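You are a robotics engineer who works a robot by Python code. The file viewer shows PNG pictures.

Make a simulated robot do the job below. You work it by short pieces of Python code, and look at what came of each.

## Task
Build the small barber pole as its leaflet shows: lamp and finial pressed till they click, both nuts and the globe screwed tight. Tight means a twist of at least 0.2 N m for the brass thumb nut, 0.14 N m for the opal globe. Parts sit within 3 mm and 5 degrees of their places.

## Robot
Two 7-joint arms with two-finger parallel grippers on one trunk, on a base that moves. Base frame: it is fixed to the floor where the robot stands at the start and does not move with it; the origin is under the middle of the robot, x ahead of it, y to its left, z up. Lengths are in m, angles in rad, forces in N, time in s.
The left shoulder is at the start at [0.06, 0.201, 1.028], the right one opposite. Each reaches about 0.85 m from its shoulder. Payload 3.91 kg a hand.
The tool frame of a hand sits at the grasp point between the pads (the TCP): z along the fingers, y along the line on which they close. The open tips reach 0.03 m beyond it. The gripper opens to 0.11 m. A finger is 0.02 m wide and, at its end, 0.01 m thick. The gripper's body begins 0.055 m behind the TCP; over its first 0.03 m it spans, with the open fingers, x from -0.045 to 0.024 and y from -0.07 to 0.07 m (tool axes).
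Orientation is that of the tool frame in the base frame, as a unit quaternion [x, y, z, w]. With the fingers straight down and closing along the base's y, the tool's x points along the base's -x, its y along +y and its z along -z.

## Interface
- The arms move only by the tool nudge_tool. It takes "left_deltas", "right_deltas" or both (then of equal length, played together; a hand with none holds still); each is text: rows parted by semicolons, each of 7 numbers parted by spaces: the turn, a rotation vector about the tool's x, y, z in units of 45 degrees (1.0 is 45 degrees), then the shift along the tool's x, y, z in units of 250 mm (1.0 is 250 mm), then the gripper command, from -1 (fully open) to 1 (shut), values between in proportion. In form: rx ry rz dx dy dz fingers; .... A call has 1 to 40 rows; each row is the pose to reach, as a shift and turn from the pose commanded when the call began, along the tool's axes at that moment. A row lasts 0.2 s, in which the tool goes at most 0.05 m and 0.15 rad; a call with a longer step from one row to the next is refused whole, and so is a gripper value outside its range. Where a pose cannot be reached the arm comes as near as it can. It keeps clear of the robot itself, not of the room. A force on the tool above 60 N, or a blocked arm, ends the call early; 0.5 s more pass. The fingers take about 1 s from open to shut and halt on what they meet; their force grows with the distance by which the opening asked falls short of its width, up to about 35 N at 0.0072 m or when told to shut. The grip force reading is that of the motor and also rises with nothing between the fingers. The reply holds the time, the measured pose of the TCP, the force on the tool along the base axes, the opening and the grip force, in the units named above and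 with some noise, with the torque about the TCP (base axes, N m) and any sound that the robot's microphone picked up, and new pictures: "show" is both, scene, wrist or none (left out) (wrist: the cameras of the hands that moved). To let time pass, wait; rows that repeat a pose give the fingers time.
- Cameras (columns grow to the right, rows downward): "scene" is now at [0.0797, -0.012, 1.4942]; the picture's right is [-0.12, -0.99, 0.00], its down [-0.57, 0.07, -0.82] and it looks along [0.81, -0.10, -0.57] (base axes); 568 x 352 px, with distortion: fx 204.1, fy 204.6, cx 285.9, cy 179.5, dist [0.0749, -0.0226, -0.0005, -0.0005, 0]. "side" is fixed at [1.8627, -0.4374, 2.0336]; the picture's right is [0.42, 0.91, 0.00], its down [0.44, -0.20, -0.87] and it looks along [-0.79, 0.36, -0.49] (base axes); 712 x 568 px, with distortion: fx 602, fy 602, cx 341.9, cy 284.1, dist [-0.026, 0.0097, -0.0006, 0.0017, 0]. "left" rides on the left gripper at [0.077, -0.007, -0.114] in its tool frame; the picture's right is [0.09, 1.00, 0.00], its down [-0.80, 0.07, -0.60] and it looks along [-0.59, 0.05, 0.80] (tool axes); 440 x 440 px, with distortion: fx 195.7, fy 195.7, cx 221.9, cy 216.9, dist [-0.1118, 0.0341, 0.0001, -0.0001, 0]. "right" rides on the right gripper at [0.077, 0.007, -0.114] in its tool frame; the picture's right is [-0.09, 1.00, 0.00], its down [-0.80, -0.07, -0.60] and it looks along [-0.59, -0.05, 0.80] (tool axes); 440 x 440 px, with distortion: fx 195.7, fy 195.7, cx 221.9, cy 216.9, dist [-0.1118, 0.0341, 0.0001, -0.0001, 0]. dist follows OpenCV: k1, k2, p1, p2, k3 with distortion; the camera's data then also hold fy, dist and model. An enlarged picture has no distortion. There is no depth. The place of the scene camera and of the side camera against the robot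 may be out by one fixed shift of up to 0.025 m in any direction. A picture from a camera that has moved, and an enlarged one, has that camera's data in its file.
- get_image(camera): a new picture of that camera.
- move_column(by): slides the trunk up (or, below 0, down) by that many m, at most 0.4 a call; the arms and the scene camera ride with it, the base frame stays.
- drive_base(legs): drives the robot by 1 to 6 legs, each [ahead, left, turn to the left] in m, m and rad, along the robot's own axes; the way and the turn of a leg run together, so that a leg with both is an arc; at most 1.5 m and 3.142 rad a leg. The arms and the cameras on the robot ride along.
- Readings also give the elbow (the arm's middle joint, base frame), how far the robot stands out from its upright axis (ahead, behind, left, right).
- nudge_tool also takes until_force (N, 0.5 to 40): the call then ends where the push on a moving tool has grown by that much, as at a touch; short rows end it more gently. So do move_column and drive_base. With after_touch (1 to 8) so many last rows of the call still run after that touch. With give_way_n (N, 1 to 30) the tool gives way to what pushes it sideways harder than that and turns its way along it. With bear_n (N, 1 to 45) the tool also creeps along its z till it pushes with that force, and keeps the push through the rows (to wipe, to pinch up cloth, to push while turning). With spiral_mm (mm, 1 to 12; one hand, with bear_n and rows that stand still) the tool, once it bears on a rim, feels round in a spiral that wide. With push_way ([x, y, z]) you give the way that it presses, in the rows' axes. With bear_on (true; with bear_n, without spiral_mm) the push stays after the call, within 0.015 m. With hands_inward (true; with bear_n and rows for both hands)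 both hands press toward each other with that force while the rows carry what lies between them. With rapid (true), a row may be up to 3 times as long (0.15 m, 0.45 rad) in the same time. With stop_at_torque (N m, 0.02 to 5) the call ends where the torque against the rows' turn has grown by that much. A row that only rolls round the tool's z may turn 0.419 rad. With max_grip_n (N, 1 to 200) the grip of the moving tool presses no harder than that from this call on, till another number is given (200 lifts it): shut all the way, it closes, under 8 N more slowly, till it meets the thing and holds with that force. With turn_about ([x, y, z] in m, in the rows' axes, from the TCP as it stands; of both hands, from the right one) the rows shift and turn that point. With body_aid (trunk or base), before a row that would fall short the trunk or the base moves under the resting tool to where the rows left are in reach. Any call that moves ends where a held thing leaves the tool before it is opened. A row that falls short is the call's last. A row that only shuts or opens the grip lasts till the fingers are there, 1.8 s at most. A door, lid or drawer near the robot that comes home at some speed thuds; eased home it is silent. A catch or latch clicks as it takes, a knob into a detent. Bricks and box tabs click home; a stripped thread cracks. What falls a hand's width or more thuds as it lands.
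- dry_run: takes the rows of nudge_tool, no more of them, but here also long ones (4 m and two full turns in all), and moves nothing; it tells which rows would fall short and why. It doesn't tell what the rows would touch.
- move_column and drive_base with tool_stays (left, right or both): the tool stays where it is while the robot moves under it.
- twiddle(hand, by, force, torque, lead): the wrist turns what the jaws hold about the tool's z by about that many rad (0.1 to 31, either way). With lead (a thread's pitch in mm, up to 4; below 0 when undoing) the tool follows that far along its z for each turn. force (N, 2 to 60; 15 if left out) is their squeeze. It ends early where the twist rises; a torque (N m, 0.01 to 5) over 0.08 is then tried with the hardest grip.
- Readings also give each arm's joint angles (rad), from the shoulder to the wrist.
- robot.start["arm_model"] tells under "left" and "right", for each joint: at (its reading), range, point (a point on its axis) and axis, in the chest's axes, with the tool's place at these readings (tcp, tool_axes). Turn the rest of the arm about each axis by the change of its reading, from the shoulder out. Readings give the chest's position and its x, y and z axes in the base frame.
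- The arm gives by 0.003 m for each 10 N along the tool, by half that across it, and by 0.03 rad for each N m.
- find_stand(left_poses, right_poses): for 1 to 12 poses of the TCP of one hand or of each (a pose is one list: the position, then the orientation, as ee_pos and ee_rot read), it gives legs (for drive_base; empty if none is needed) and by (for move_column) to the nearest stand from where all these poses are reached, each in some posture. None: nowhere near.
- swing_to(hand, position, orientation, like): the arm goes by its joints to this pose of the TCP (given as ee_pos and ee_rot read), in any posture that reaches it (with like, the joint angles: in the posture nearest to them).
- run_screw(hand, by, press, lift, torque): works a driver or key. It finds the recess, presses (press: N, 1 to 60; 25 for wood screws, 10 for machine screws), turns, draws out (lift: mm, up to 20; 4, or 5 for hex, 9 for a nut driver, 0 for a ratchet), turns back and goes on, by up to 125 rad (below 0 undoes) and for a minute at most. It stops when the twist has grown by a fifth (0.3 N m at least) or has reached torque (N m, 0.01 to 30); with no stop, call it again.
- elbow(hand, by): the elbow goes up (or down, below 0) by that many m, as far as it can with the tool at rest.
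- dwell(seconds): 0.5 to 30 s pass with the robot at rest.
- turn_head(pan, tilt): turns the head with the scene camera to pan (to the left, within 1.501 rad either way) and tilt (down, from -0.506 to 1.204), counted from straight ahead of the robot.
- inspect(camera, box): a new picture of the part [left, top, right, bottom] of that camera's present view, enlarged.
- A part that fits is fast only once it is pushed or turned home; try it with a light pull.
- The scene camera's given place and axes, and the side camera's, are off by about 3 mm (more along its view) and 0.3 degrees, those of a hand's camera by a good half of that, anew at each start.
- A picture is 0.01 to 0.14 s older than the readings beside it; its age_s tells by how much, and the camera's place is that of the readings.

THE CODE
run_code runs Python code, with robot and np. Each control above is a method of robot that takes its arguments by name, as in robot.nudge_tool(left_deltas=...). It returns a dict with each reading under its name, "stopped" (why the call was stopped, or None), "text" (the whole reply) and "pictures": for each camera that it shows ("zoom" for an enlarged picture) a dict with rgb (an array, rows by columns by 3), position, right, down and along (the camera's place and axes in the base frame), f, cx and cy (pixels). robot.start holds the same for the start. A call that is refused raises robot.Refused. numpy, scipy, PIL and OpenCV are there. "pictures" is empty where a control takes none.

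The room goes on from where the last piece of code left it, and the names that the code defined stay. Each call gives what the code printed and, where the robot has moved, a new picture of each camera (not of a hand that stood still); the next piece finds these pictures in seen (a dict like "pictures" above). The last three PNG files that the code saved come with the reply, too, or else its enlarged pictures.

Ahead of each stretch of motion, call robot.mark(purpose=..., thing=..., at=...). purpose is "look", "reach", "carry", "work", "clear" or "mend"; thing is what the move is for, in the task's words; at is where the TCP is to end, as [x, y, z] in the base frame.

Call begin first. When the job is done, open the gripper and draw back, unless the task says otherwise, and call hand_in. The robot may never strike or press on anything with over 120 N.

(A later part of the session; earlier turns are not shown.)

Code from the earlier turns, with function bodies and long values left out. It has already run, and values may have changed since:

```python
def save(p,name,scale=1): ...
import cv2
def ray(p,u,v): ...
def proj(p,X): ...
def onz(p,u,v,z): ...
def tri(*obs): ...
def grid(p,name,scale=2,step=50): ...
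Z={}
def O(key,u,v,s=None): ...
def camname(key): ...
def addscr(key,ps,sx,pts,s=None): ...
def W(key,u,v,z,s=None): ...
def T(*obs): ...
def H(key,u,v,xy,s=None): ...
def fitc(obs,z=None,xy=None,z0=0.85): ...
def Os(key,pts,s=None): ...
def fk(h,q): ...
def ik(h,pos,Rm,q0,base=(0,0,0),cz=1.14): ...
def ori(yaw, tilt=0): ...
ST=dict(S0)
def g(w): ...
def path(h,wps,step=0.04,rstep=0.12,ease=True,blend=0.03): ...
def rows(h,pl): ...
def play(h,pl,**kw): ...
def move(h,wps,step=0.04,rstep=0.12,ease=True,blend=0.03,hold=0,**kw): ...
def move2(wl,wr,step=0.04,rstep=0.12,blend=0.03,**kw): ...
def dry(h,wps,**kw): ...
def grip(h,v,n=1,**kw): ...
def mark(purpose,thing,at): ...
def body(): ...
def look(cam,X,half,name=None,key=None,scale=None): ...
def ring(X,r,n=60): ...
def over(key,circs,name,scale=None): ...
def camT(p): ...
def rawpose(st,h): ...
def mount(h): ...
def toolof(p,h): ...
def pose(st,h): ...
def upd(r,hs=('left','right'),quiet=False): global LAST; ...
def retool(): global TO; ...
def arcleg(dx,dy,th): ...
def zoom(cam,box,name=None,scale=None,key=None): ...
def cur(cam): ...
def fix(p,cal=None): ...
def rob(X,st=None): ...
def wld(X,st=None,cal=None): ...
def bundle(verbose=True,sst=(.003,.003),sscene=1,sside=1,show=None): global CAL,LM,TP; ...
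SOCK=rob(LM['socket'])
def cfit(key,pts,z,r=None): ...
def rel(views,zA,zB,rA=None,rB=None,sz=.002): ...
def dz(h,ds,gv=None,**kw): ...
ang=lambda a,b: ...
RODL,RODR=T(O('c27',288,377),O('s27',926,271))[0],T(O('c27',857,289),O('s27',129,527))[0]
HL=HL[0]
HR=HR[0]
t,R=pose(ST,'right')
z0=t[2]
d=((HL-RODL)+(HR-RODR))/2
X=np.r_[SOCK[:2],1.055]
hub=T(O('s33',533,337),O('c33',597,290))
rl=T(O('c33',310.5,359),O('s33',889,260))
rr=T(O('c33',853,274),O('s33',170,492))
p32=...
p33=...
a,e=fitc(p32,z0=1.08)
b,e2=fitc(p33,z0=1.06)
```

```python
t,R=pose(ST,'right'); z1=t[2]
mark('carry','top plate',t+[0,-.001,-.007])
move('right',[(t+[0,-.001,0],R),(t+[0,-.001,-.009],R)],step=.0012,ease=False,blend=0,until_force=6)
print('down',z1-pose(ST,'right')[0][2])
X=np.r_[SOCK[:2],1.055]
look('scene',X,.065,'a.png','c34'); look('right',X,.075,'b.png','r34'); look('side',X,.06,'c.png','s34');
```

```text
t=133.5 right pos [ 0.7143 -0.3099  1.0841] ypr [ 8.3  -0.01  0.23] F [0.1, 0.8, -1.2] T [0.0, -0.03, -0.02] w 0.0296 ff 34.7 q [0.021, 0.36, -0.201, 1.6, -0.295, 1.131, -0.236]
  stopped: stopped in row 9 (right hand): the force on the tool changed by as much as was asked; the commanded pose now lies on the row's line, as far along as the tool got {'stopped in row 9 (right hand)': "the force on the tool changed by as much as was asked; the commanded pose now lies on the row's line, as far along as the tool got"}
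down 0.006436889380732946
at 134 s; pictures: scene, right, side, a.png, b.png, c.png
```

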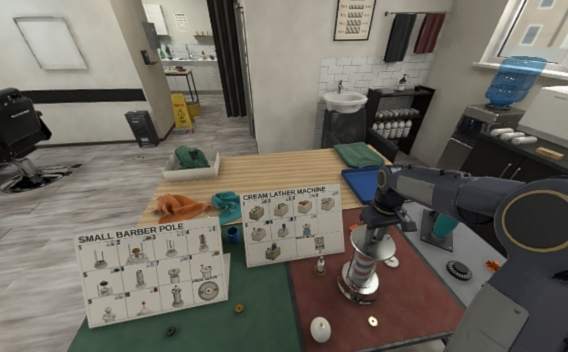

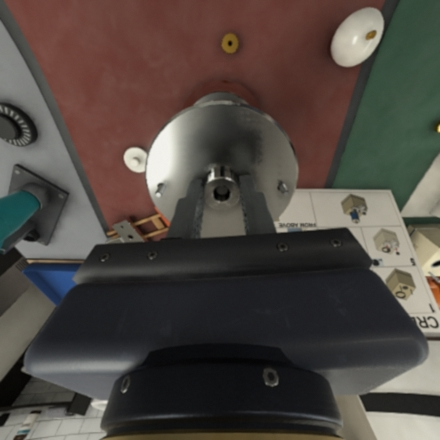

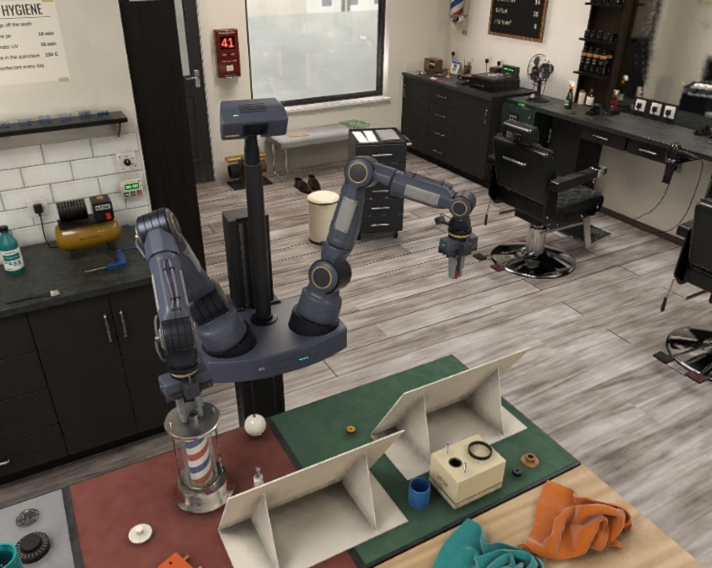

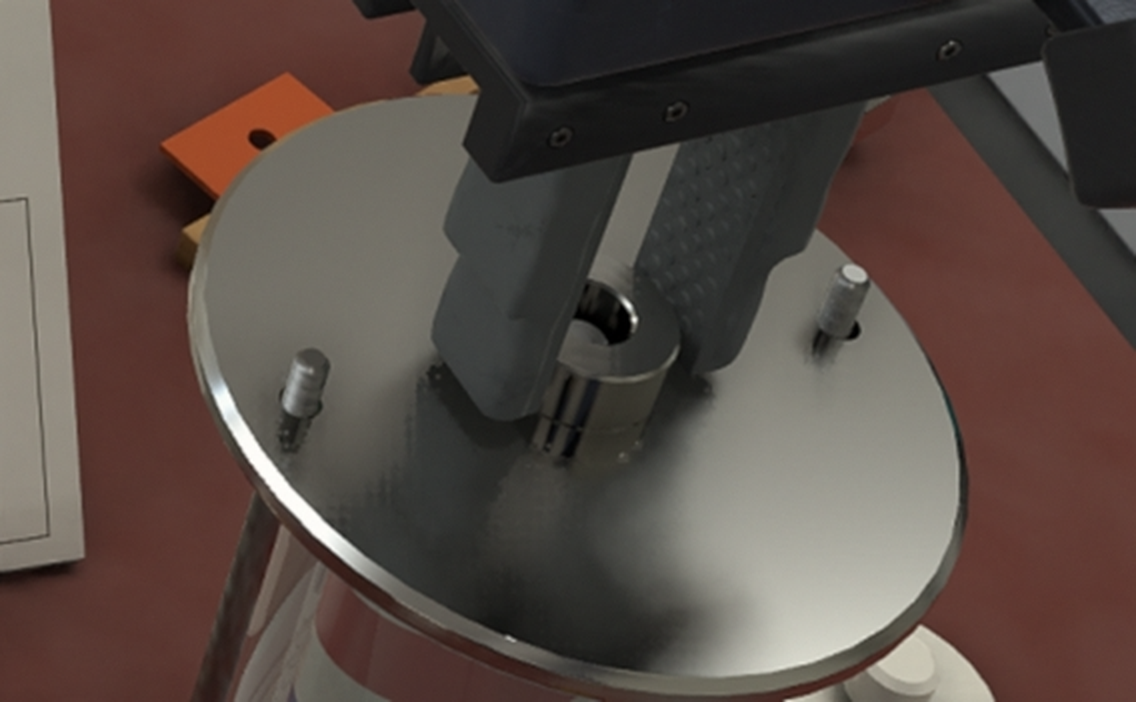

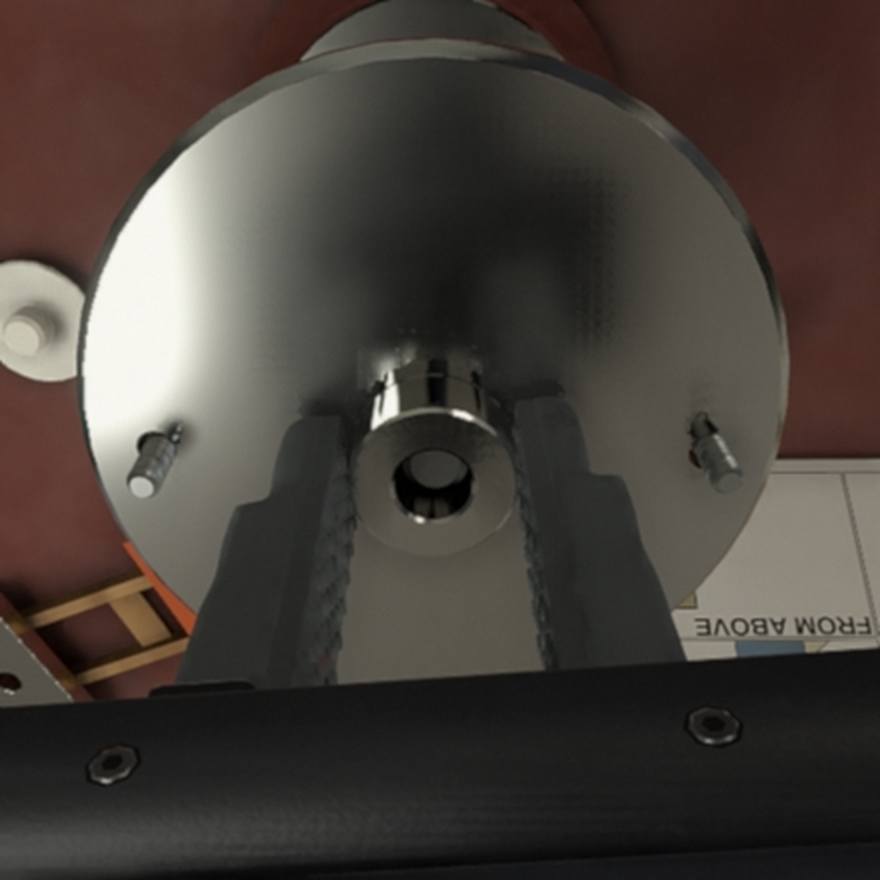

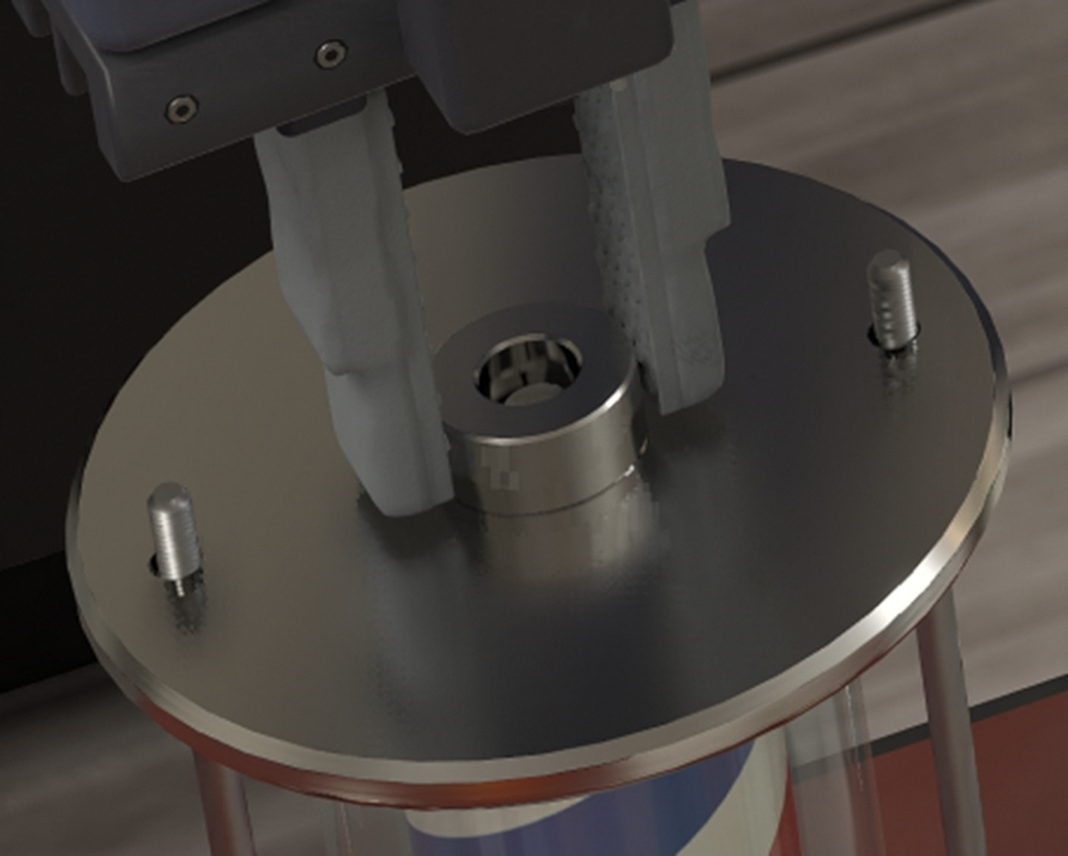

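```python
t,R=pose(ST,'right')
z=look('side',t+[0,0,.17],.1,'a.png','s35'); print(z['f']*1.5/((t+[0,0,.2]-z['position'])@z['along']))
z=look('scene',t+[0,0,.17],.09,'b.png','c35'); print(z['f']*2/((t+[0,0,.2]-z['position'])@z['along']))
base=(ST['chest position'][0],ST['chest position'][1],0); q=np.array(ST['right_joint angles'])
for p in [[.714,-.308,1.13],[.64,-.305,1.13],[.57,-.302,1.12],[.57,-.302,1.03],[.575,-.302,.95],[.586,-.302,.88],[.586,-.302,.836]]:
    q,e,pts=ik('right',p,ori(8),q,base,1.127); f=pts[5]-pts[4]
    print(p,q.round(2),round(e,4),'elbow',pts[3].round(3),'azimuth',np.degrees(np.arctan2(f[1],f[0])).round(0))
```

```text
4298.936824983877
4107.569653440051
[0.714, -0.308, 1.13] [-0.01  0.32 -0.19  1.52 -0.3   1.26 -0.22] 0.0 elbow [ 0.418 -0.283  1.429] azimuth -5.0
[0.64, -0.305, 1.13] [-0.02  0.11 -0.19  1.78 -0.35  1.22 -0.2 ] 0.0 elbow [ 0.348 -0.289  1.443] azimuth -3.0
[0.57, -0.302, 1.12] [-0.01 -0.09 -0.2   2.01 -0.39  1.18 -0.18] 0.0 elbow [ 0.281 -0.29   1.443] azimuth -2.0
[0.57, -0.302, 1.03] [ 0.06  0.08 -0.26  2.16 -0.43  0.84 -0.19] 0.0 elbow [ 0.338 -0.291  1.443] azimuth -3.0
[0.575, -0.302, 0.95] [ 0.14  0.32 -0.3   2.21 -0.46  0.53 -0.16] 0.0 elbow [ 0.417 -0.298  1.424] azimuth -1.0
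[0.586, -0.302, 0.88] [ 0.18  0.57 -0.33  2.17 -0.49  0.31 -0.13] 0.0 elbow [ 0.492 -0.303  1.383] azimuth 1.0
[0.586, -0.302, 0.836] [ 0.2   0.73 -0.35  2.14 -0.49  0.17 -0.11] 0.0 elbow [ 0.533 -0.303  1.348] azimuth 2.0
at 134 s; pictures: a.png, b.png
```

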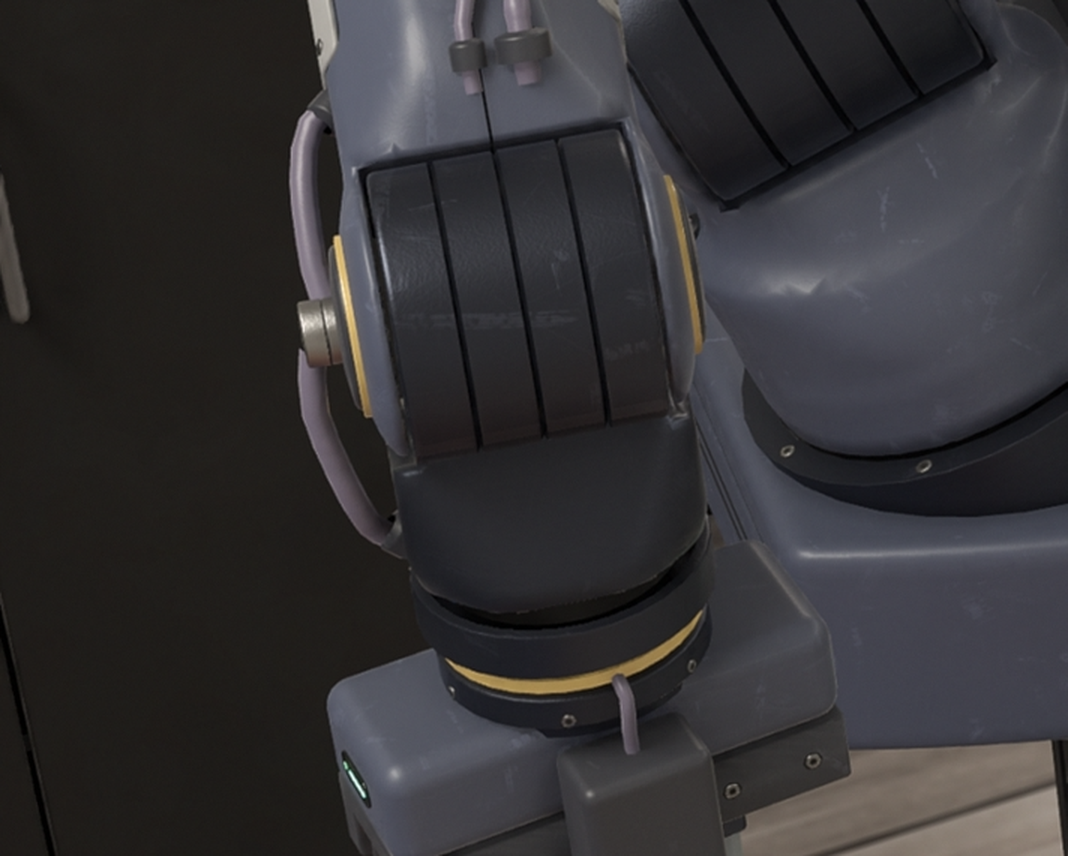

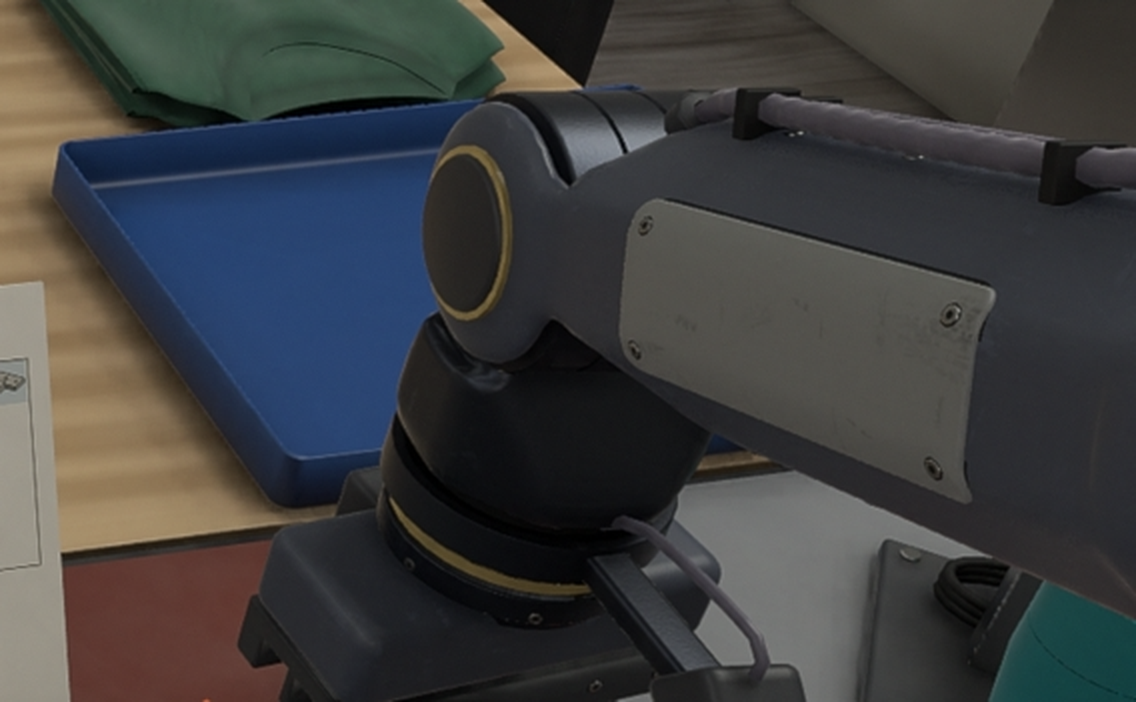

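```python
t,R=pose(ST,'right')
N1=rob(LM['nutR']); Rn=ori(8)
wp=[(t+[0,0,.05],R),([.562,-.302,1.135],Rn),([.566,-.302,.96],Rn),(N1+[0,0,.085],Rn),(N1+[0,0,.05],Rn)]
dry('right',wp+[(N1+[0,0,.018],Rn)],blend=.02)
mark('clear','top plate',t+[0,0,.05])
grip('right',g(.044))
mark('reach','brass thumb nut',N1+[0,0,.018])
move('right',wp,step=.03,blend=.02,hold=1); print(N1+[0,0,.05])
look('right',N1,.035,'a.png','r36'); 
look('side',[.68,-.305,.98],.13,'b.png','s36'); look('scene',N1+[0,0,.02],.05,'c.png','c36');
```

```text
14 rows: every row is in reach
t=134.3 right pos [ 0.7135 -0.308   1.0844] ypr [8.44 0.07 0.26] F [0.5, 0.2, 0.7] T [0.02, 0.02, -0.01] w 0.0442 ff 0.1 q [0.019, 0.361, -0.201, 1.6, -0.297, 1.131, -0.232]
  stopped: None {'left_mean force': [-0.1, 0.21, -0.04], 'right_mean force': [-0.25, -0.25, -0.09]}
t=138.1 right pos [ 0.5865 -0.3007  0.8684] ypr [7.92 0.02 0.17] F [0.2, 0.5, 0.2] T [0.0, -0.03, 0.02] w 0.0442 ff 0.1 q [0.183, 0.613, -0.34, 2.162, -0.464, 0.267, -0.145]
[ 0.5862 -0.3023  0.8687]
at 138 s; pictures: scene, right, side, a.png, b.png, c.png
```

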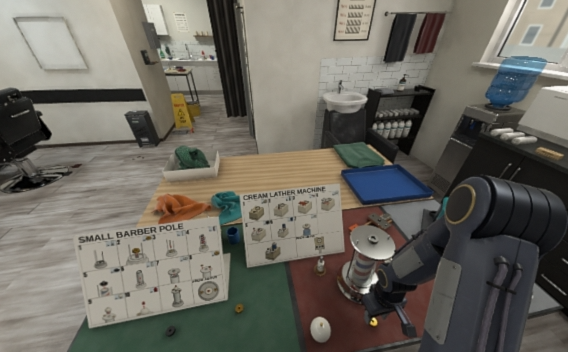

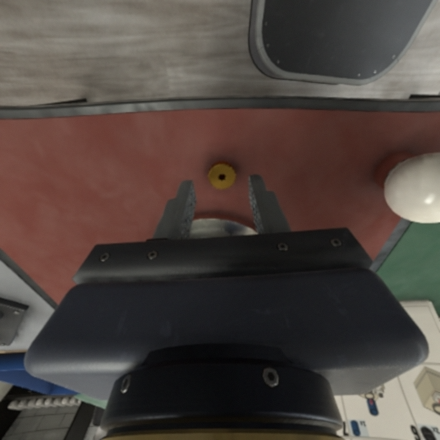

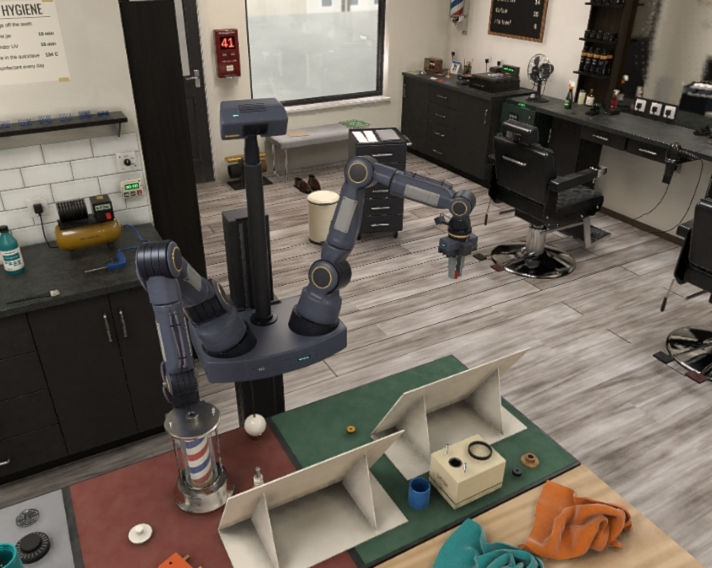

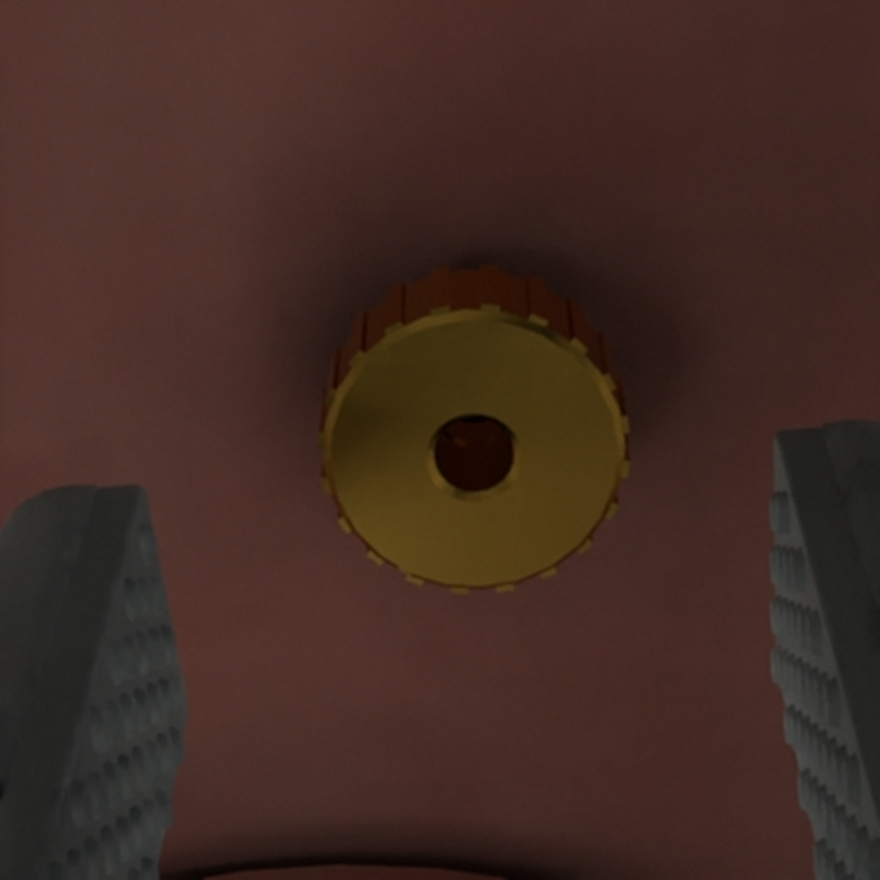

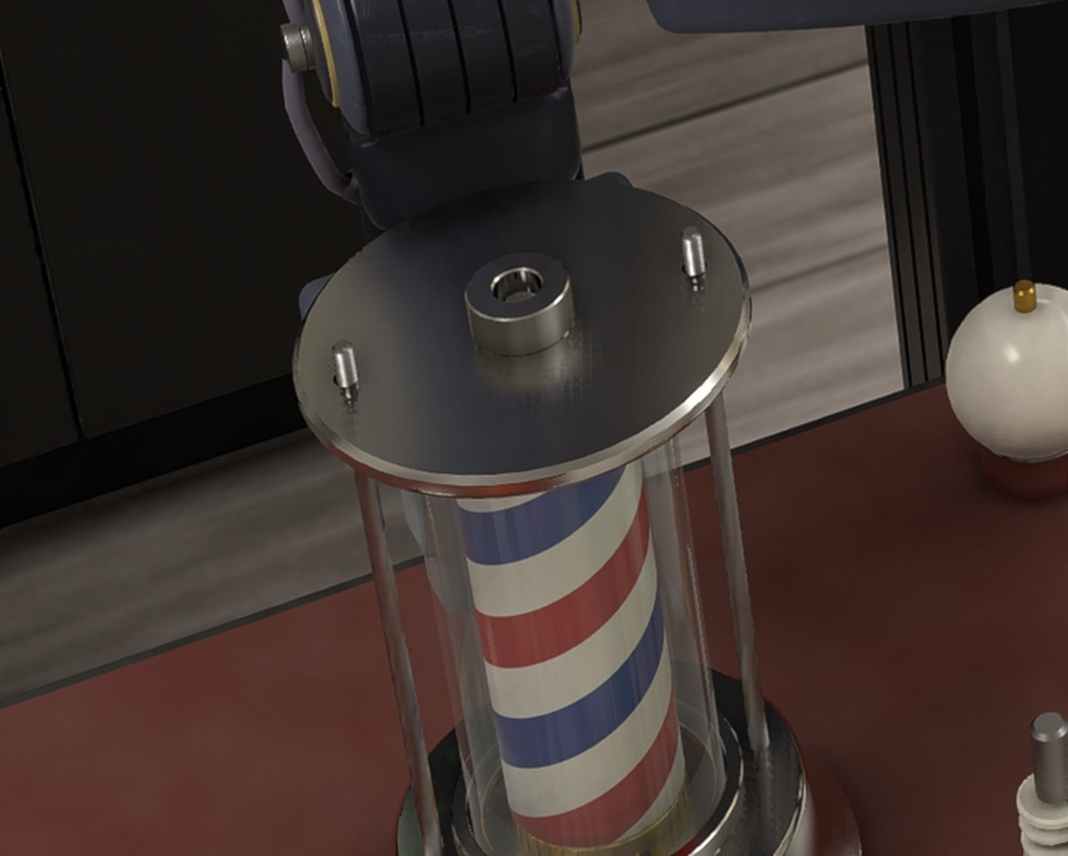

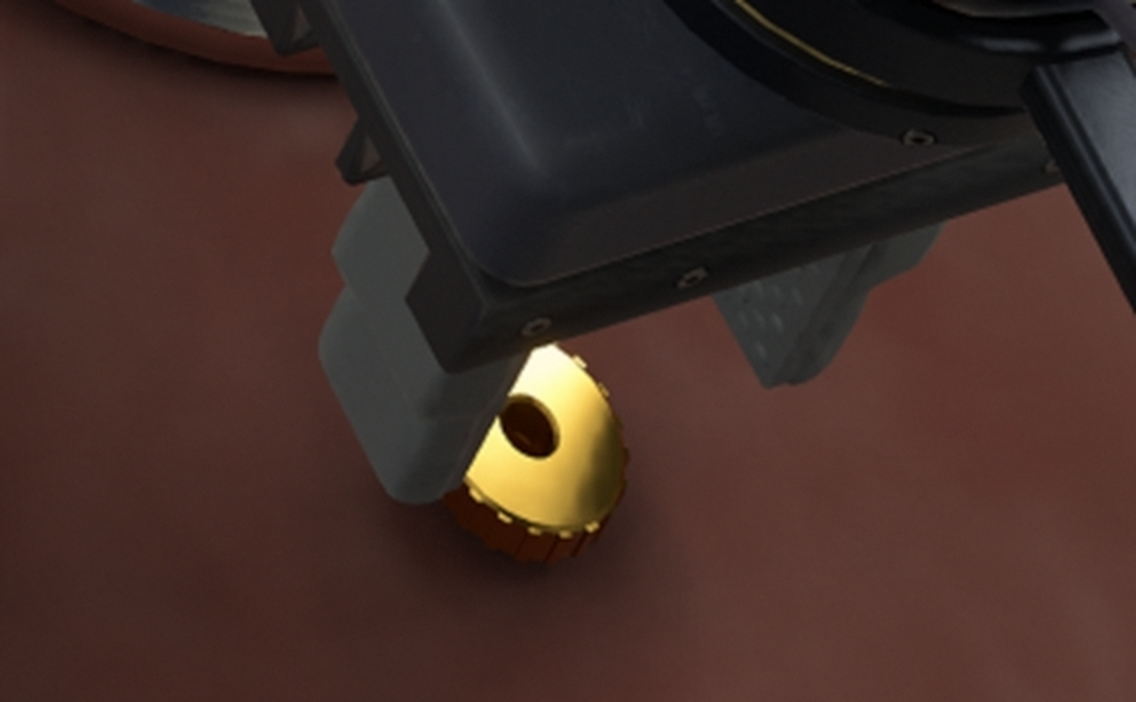

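```python
def intool(key,X,h='right'):
    t,R=toolof(Z[key],h); return R.T@(rob(X,Z[key]['stand'])-t)
def ontz(key,u,v,zt,h='right'):
    p,u,v=O(key,u,v); o,d=ray(fix(p),u,v); a=intool(key,o,h); b=intool(key,o+d,h)-a; return a+b*(zt-a[2])/b[2]
for uv in [(145,487),(775,433),(187,715),(771,645)]: print(ontz('r36',*uv,.03))
print('r static',fitc(Os('s5',[(366,185),(385,140),(440,117),(490,127),(512,160),(490,203),(430,222),(385,212)]),z=.8187),fitc(Os('c1_wheel',[(205,590),(230,542),(280,523),(320,540),(332,575),(300,622),(255,636),(217,622)]),z=.8186))
nt=[(319,440),(330,397),(355,353),(392,324),(440,307),(490,304),(540,315),(584,342),(615,382),(630,425),(631,468),(618,513),(590,551),(551,578),(505,592),(459,594),(411,584),(370,561),(338,527),(322,485)]
for z in(.8187,.817,.815):
    c,e=fitc(Os('r36',nt),z=z); print(c,e,intool('r36',c[:3]))
print(W('c36',528,426,.8187))
a,b=W('c36',537,326,.8684+.0643),W('c36',692,278,.8684+.0643); print(a,b,intool('r36',a),intool('r36',b),TP)
```

```text
[ 0.0086 -0.0228  0.03  ]
[0.0088 0.023  0.03  ]
[-0.0109 -0.023   0.03  ]
[-0.0087  0.0225  0.03  ]
r static (array([ 0.5872, -0.3014,  0.8187,  0.0131]), np.float64(0.32)) (array([0.6735, 0.1304, 0.8186, 0.013 ]), np.float64(0.15))
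[ 0.5866 -0.2995  0.8187  0.013 ] 0.09 [-0.0003  0.0006  0.0497]
[ 0.5874 -0.2994  0.817   0.0131] 0.09 [-0.001   0.0005  0.0514]
[ 0.5883 -0.2994  0.815   0.0132] 0.1 [-0.002   0.0004  0.0534]
[ 0.5857 -0.3013  0.8187]
[ 0.5568 -0.2603  0.9327] [ 0.5595 -0.2808  0.9327] [ 0.0239  0.0439 -0.0641] [ 0.024   0.0231 -0.0642] [ 0.0228  0.0459  0.0252 -0.064   0.0092  0.0605  0.03  ]
at 138 s; pictures: none, as the robot has not moved
```

```python
def track(key0,uv,key1,guess=None,half=14,scale=1.0,search=45):
    """template match of a feature from one enlarged picture into another (picture coordinates as shown)"""
    p,u,v=O(key0,*uv); q=Z[key1]; s=1.5 if q['cam']=='side' else 2
    A=p['rgb'].astype(np.float32); Bq=q['rgb'].astype(np.float32)
    M=np.array([[1/scale,0,u-half/scale],[0,1/scale,v-half/scale]],np.float32)
    tp=cv2.warpAffine(A,M,(2*half+1,2*half+1),flags=cv2.INTER_LINEAR|cv2.WARP_INVERSE_MAP)
    m=cv2.matchTemplate(Bq,tp,cv2.TM_CCOEFF_NORMED)
    if guess is not None:
        yy,xx=np.mgrid[:m.shape[0],:m.shape[1]]; m[np.hypot(xx+half-guess[0],yy+half-guess[1])>search]=-1
    y,x=np.unravel_index(m.argmax(),m.shape)
    sub=lambda a,b,c:0.5*(a-c)/(a-2*b+c)
    X=x+half+sub(m[y,x-1],m[y,x],m[y,x+1]); Y=y+half+sub(m[y-1,x],m[y,x],m[y+1,x])
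    return (X+.5)*s-.5,(Y+.5)*s-.5,float(m.max())
t,R=pose(ST,'right')
mark('reach','brass thumb nut',t+R@[0,.0005,.0318])
move('right',[(t+R@[0,.0005,.0318],R,g(.038))],step=.012,hold=1)
look('right',N1,.035,'a.png','r37');
```

```text
t=139.3 right pos [ 0.5865 -0.3021  0.8378] ypr [7.8  0.26 0.14] F [-0.4, -0.5, -0.9] T [-0.02, 0.0, -0.01] w 0.0381 ff 0.0 q [0.201, 0.723, -0.354, 2.136, -0.469, 0.178, -0.134]
at 139 s; pictures: scene, right, side, a.png
```

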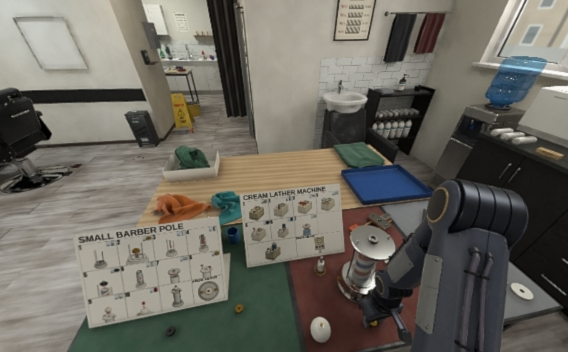

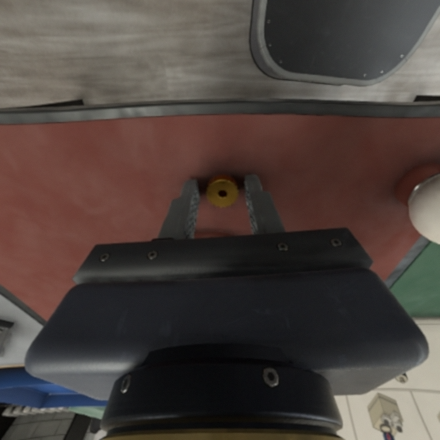

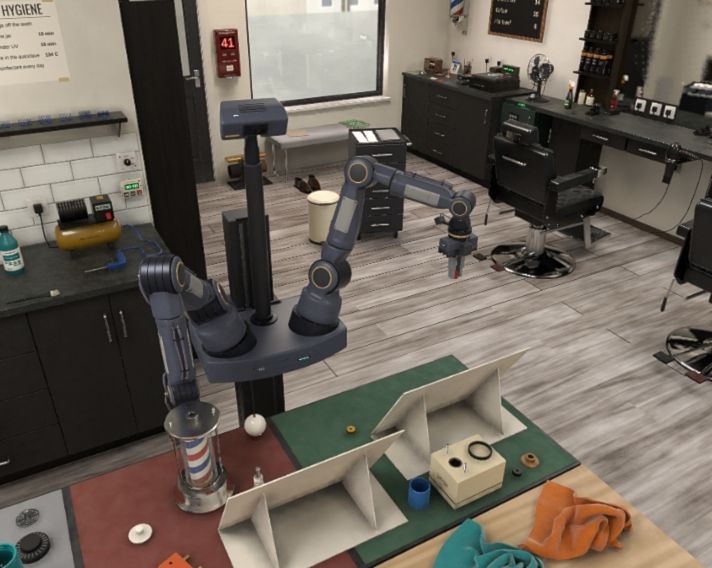

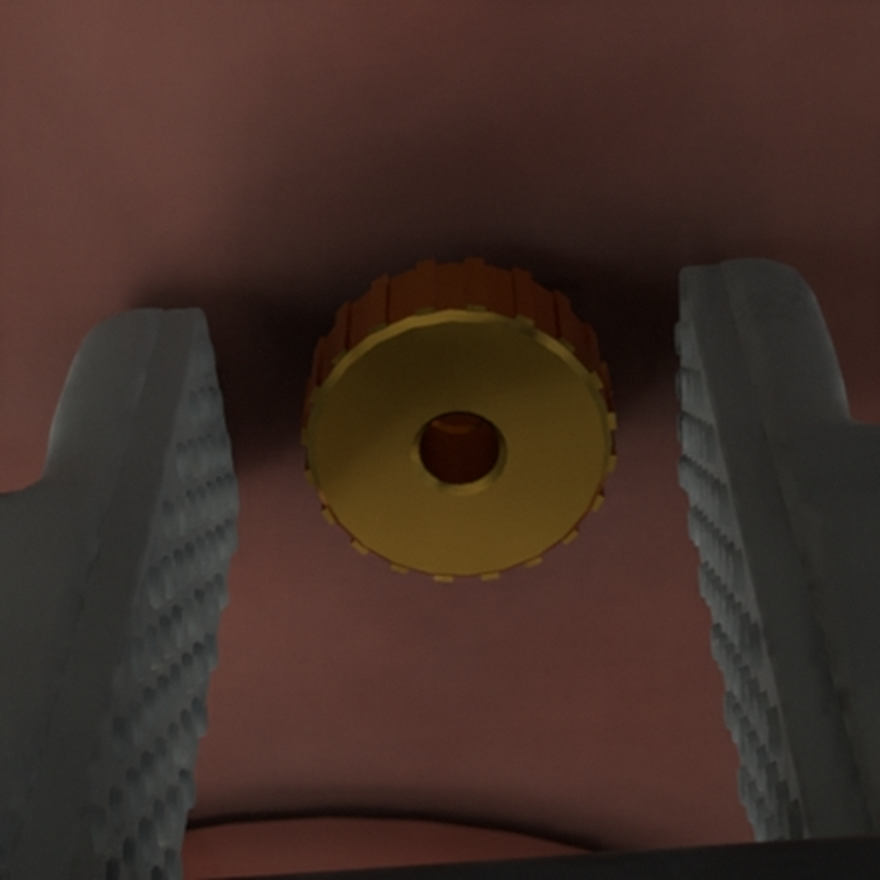

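```python
nt=[(301,437),(311,395),(337,353),(374,324),(423,307),(475,305),(527,316),(572,342),(603,380),(617,421),(617,463),(604,505),(575,541),(536,567),(490,580),(443,582),(396,572),(355,551),(323,518),(305,478)]
for z in(.8187,.817):
    c,e=fitc(Os('r37',nt),z=z); print(c,e,intool('r37',c[:3]))
grip('right',1)
t,R=pose(ST,'right')
look('right',N1,.035,'a.png','r38')
Rr=ori(135); Pp=np.r_[RODR[:2],RODR[2]+.006+.033]
wp=[(t+[-.008,0,.04],R),([.562,-.302,.93],ori(15)),([.562,-.305,1.135],ori(80)),(np.r_[Pp[:2],1.135],Rr),(Pp,Rr)]
dry('right',wp,blend=.02)
if .022<ST['right_gripper_width']<.028:
    mark('carry','brass thumb nut',Pp-[0,0,.008])
    move('right',wp,step=.03,blend=.02,hold=2); print(Pp)
    X=RODR+[0,0,.008]
    look('scene',X,.03,'a.png','c39'); look('right',X,.035,'b.png','r39'); look('side',X,.03,'c.png','s39');
```

```text
[ 0.5867 -0.3007  0.8187  0.013 ] 0.07 [-0.0004  0.0009  0.0191]
[ 0.5877 -0.3006  0.817   0.0132] 0.07 [-0.0014  0.0008  0.0208]
t=140.0 right pos [ 0.5852 -0.3018  0.836 ] ypr [ 7.85 -0.21 -0.01] F [0.5, -0.3, 0.1] T [-0.01, -0.02, 0.01] w 0.0238 ff 34.7 q [0.197, 0.724, -0.36, 2.143, -0.471, 0.164, -0.133]
  stopped: None {'left_mean force': [-0.05, 0.25, -0.22], 'right_mean force': [0.19, 0.02, -0.05]}
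22 rows: every row is in reach
t=145.1 right pos [ 0.7199 -0.3585  1.1039] ypr [134.56  -0.12   0.2 ] F [0.2, -0.2, -0.6] T [0.01, -0.01, 0.01] w 0.0238 ff 35.4 q [0.201, 0.367, -0.086, 1.468, -0.326, 1.229, -2.532]
  stopped: None {'left_mean force': [0.08, 0.22, -0.04], 'right_mean force': [-0.44, -0.51, -0.63]}
[ 0.7173 -0.3595  1.1038]
at 145 s; pictures: scene, right, side, a.png, b.png, c.png
```

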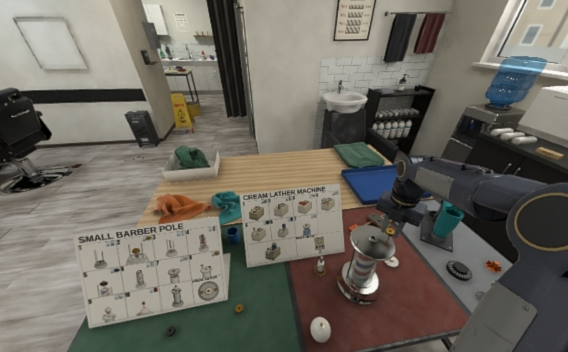

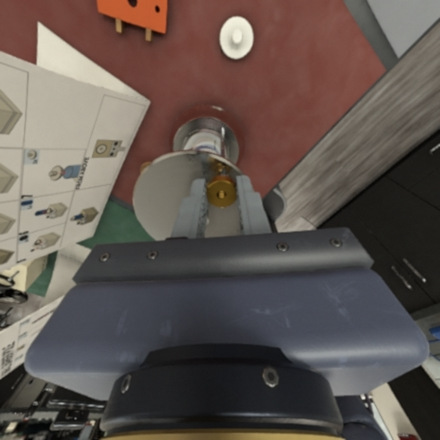

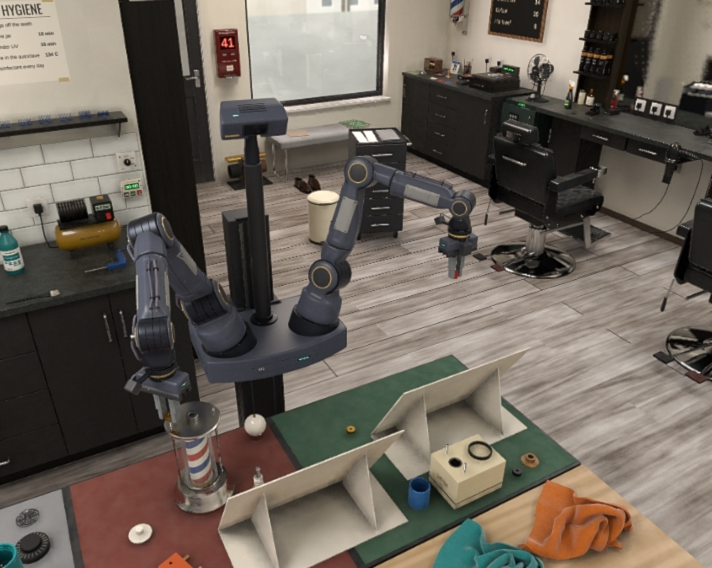

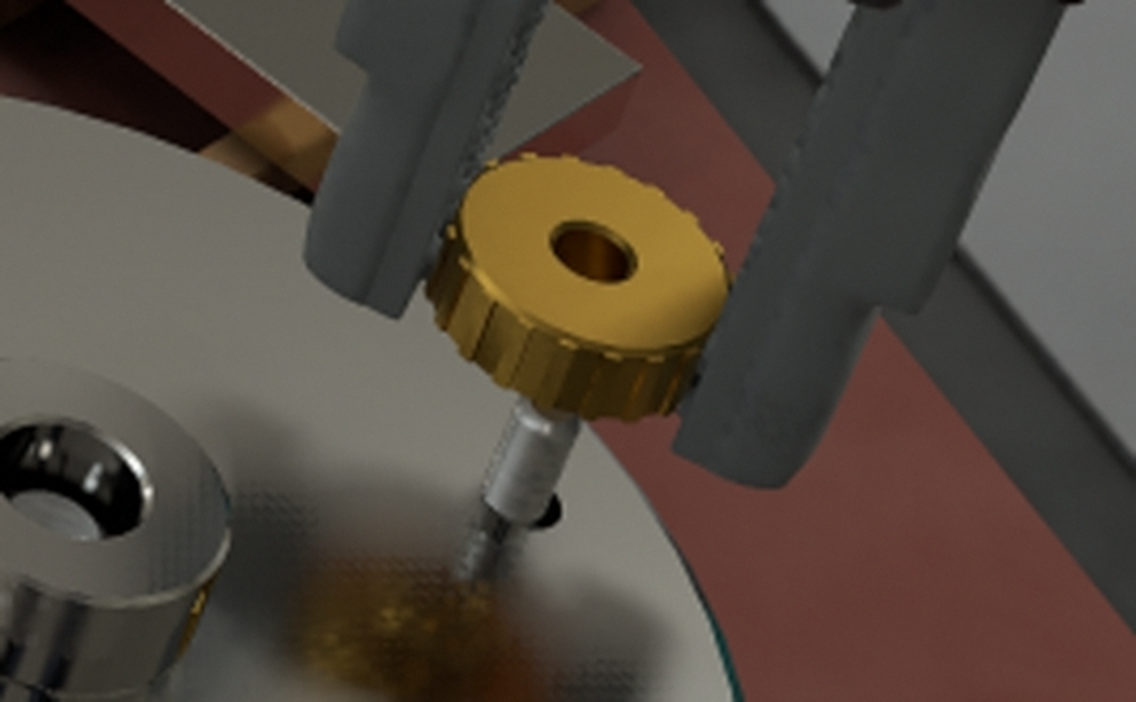

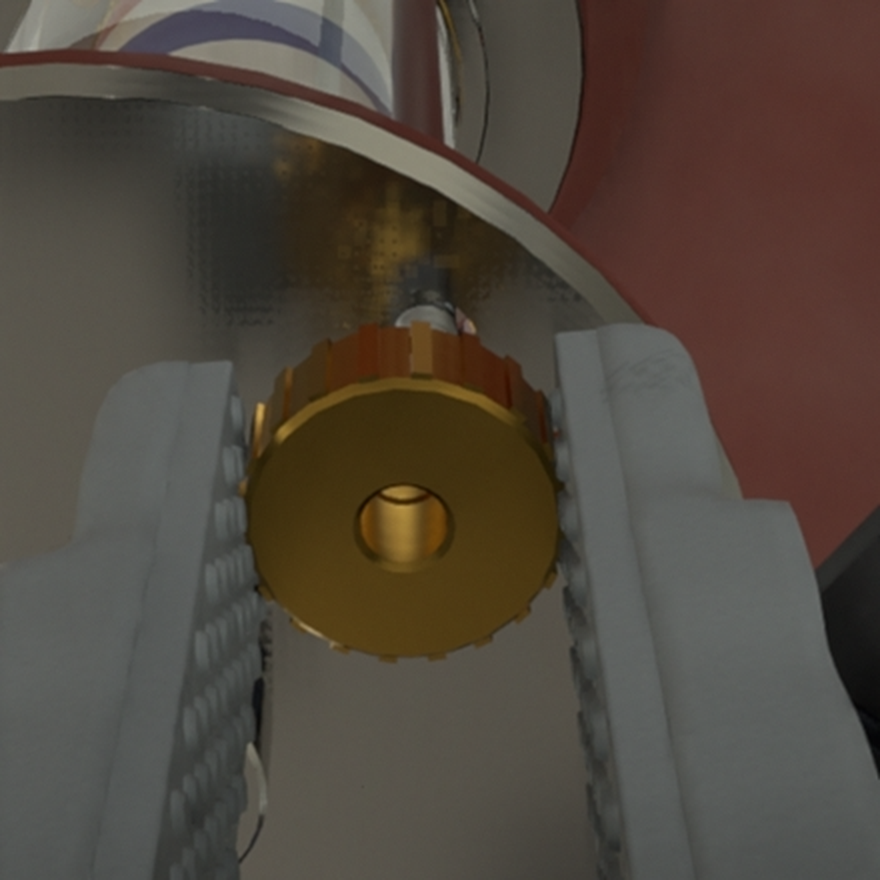

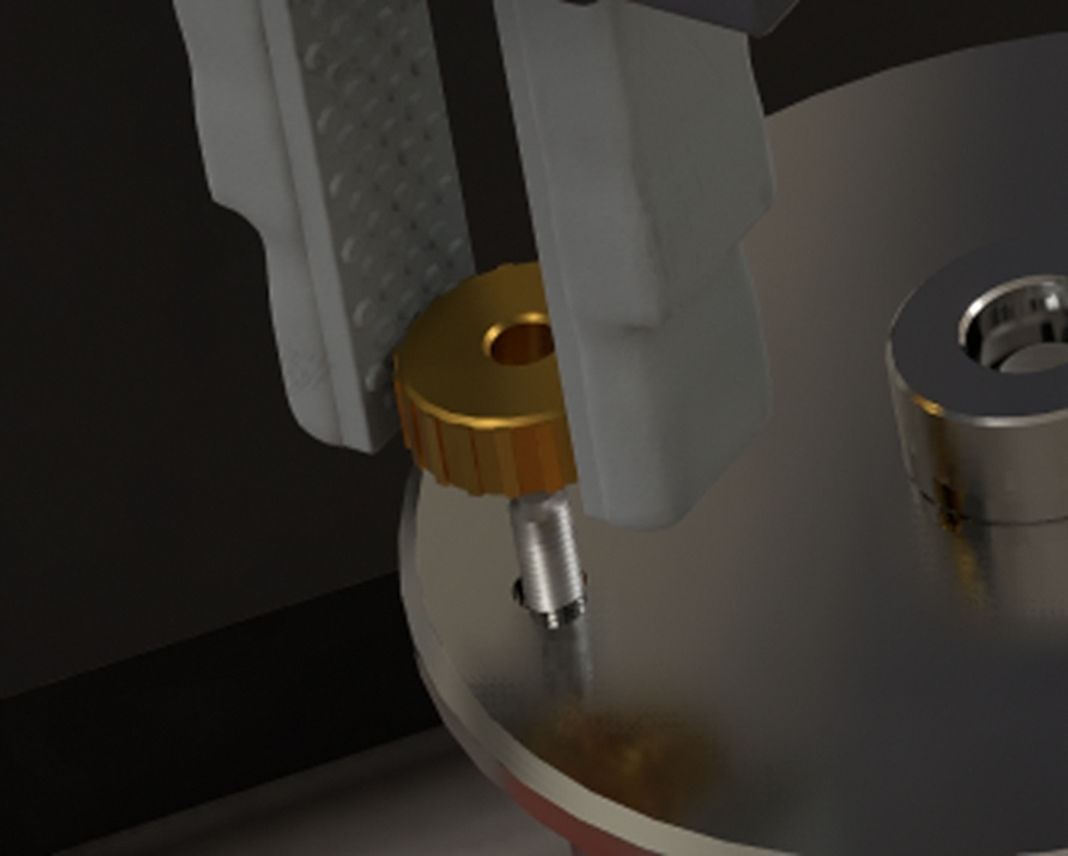

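```python
NT=T(O('c39',593.5,252),O('s39',522,339)); print(NT,(NT[0]-RODR)*1000)
print('rod',W('c39',552,405,RODR[2]),W('s39',540,499,RODR[2]))
for z in(.018,.019,.020): print(ontz('r39',404,528,z))
d=NT[0]-RODR; t,R=pose(ST,'right'); z0=t[2]; nz=NT[0][2]-t[2]
if np.linalg.norm(d[:2])<.004:
    move('right',[(t+[-d[0],-d[1],-.003],R),(t+[-d[0],-d[1],-.02],R)],step=.002,ease=False,blend=0,until_force=3)
    t1=pose(ST,'right')[0]; print('down',z0-t1[2],'nut top z',t1[2]+nz,'aim',t[:2]-d[:2])
    look('scene',X,.03,'a.png','c40'); look('side',X,.03,'c.png','s40');
```

```text
(array([ 0.7188, -0.3585,  1.0858]), array([0., 0.])) [ 1.5314  0.9941 21.014 ]
rod [ 0.7176 -0.3599  1.0648] [ 0.7186 -0.3596  1.0648]
[-0.0005  0.0001  0.018 ]
[-0.0011  0.0001  0.019 ]
[-0.0017  0.      0.02  ]
t=147.7 right pos [ 0.7172 -0.3613  1.0875] ypr [134.71  -0.18   0.16] F [0.7, -1.1, -2.1] T [0.08, -0.03, -0.01] w 0.0238 ff 35.2 q [0.215, 0.377, -0.087, 1.497, -0.326, 1.183, -2.534]
  stopped: stopped in row 10 (right hand): the force on the tool changed by as much as was asked; the commanded pose now lies on the row's line, as far along as the tool got {'stopped in row 10 (right hand)': "the force on the tool changed by as much as was asked; the commanded pose now lies on the row's line, as far along as the tool got"}
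down 0.016469791266546796 nut top z 1.0693137271535331 aim [ 0.7184 -0.3595]
at 148 s; pictures: scene, right, side, a.png, c.png
```

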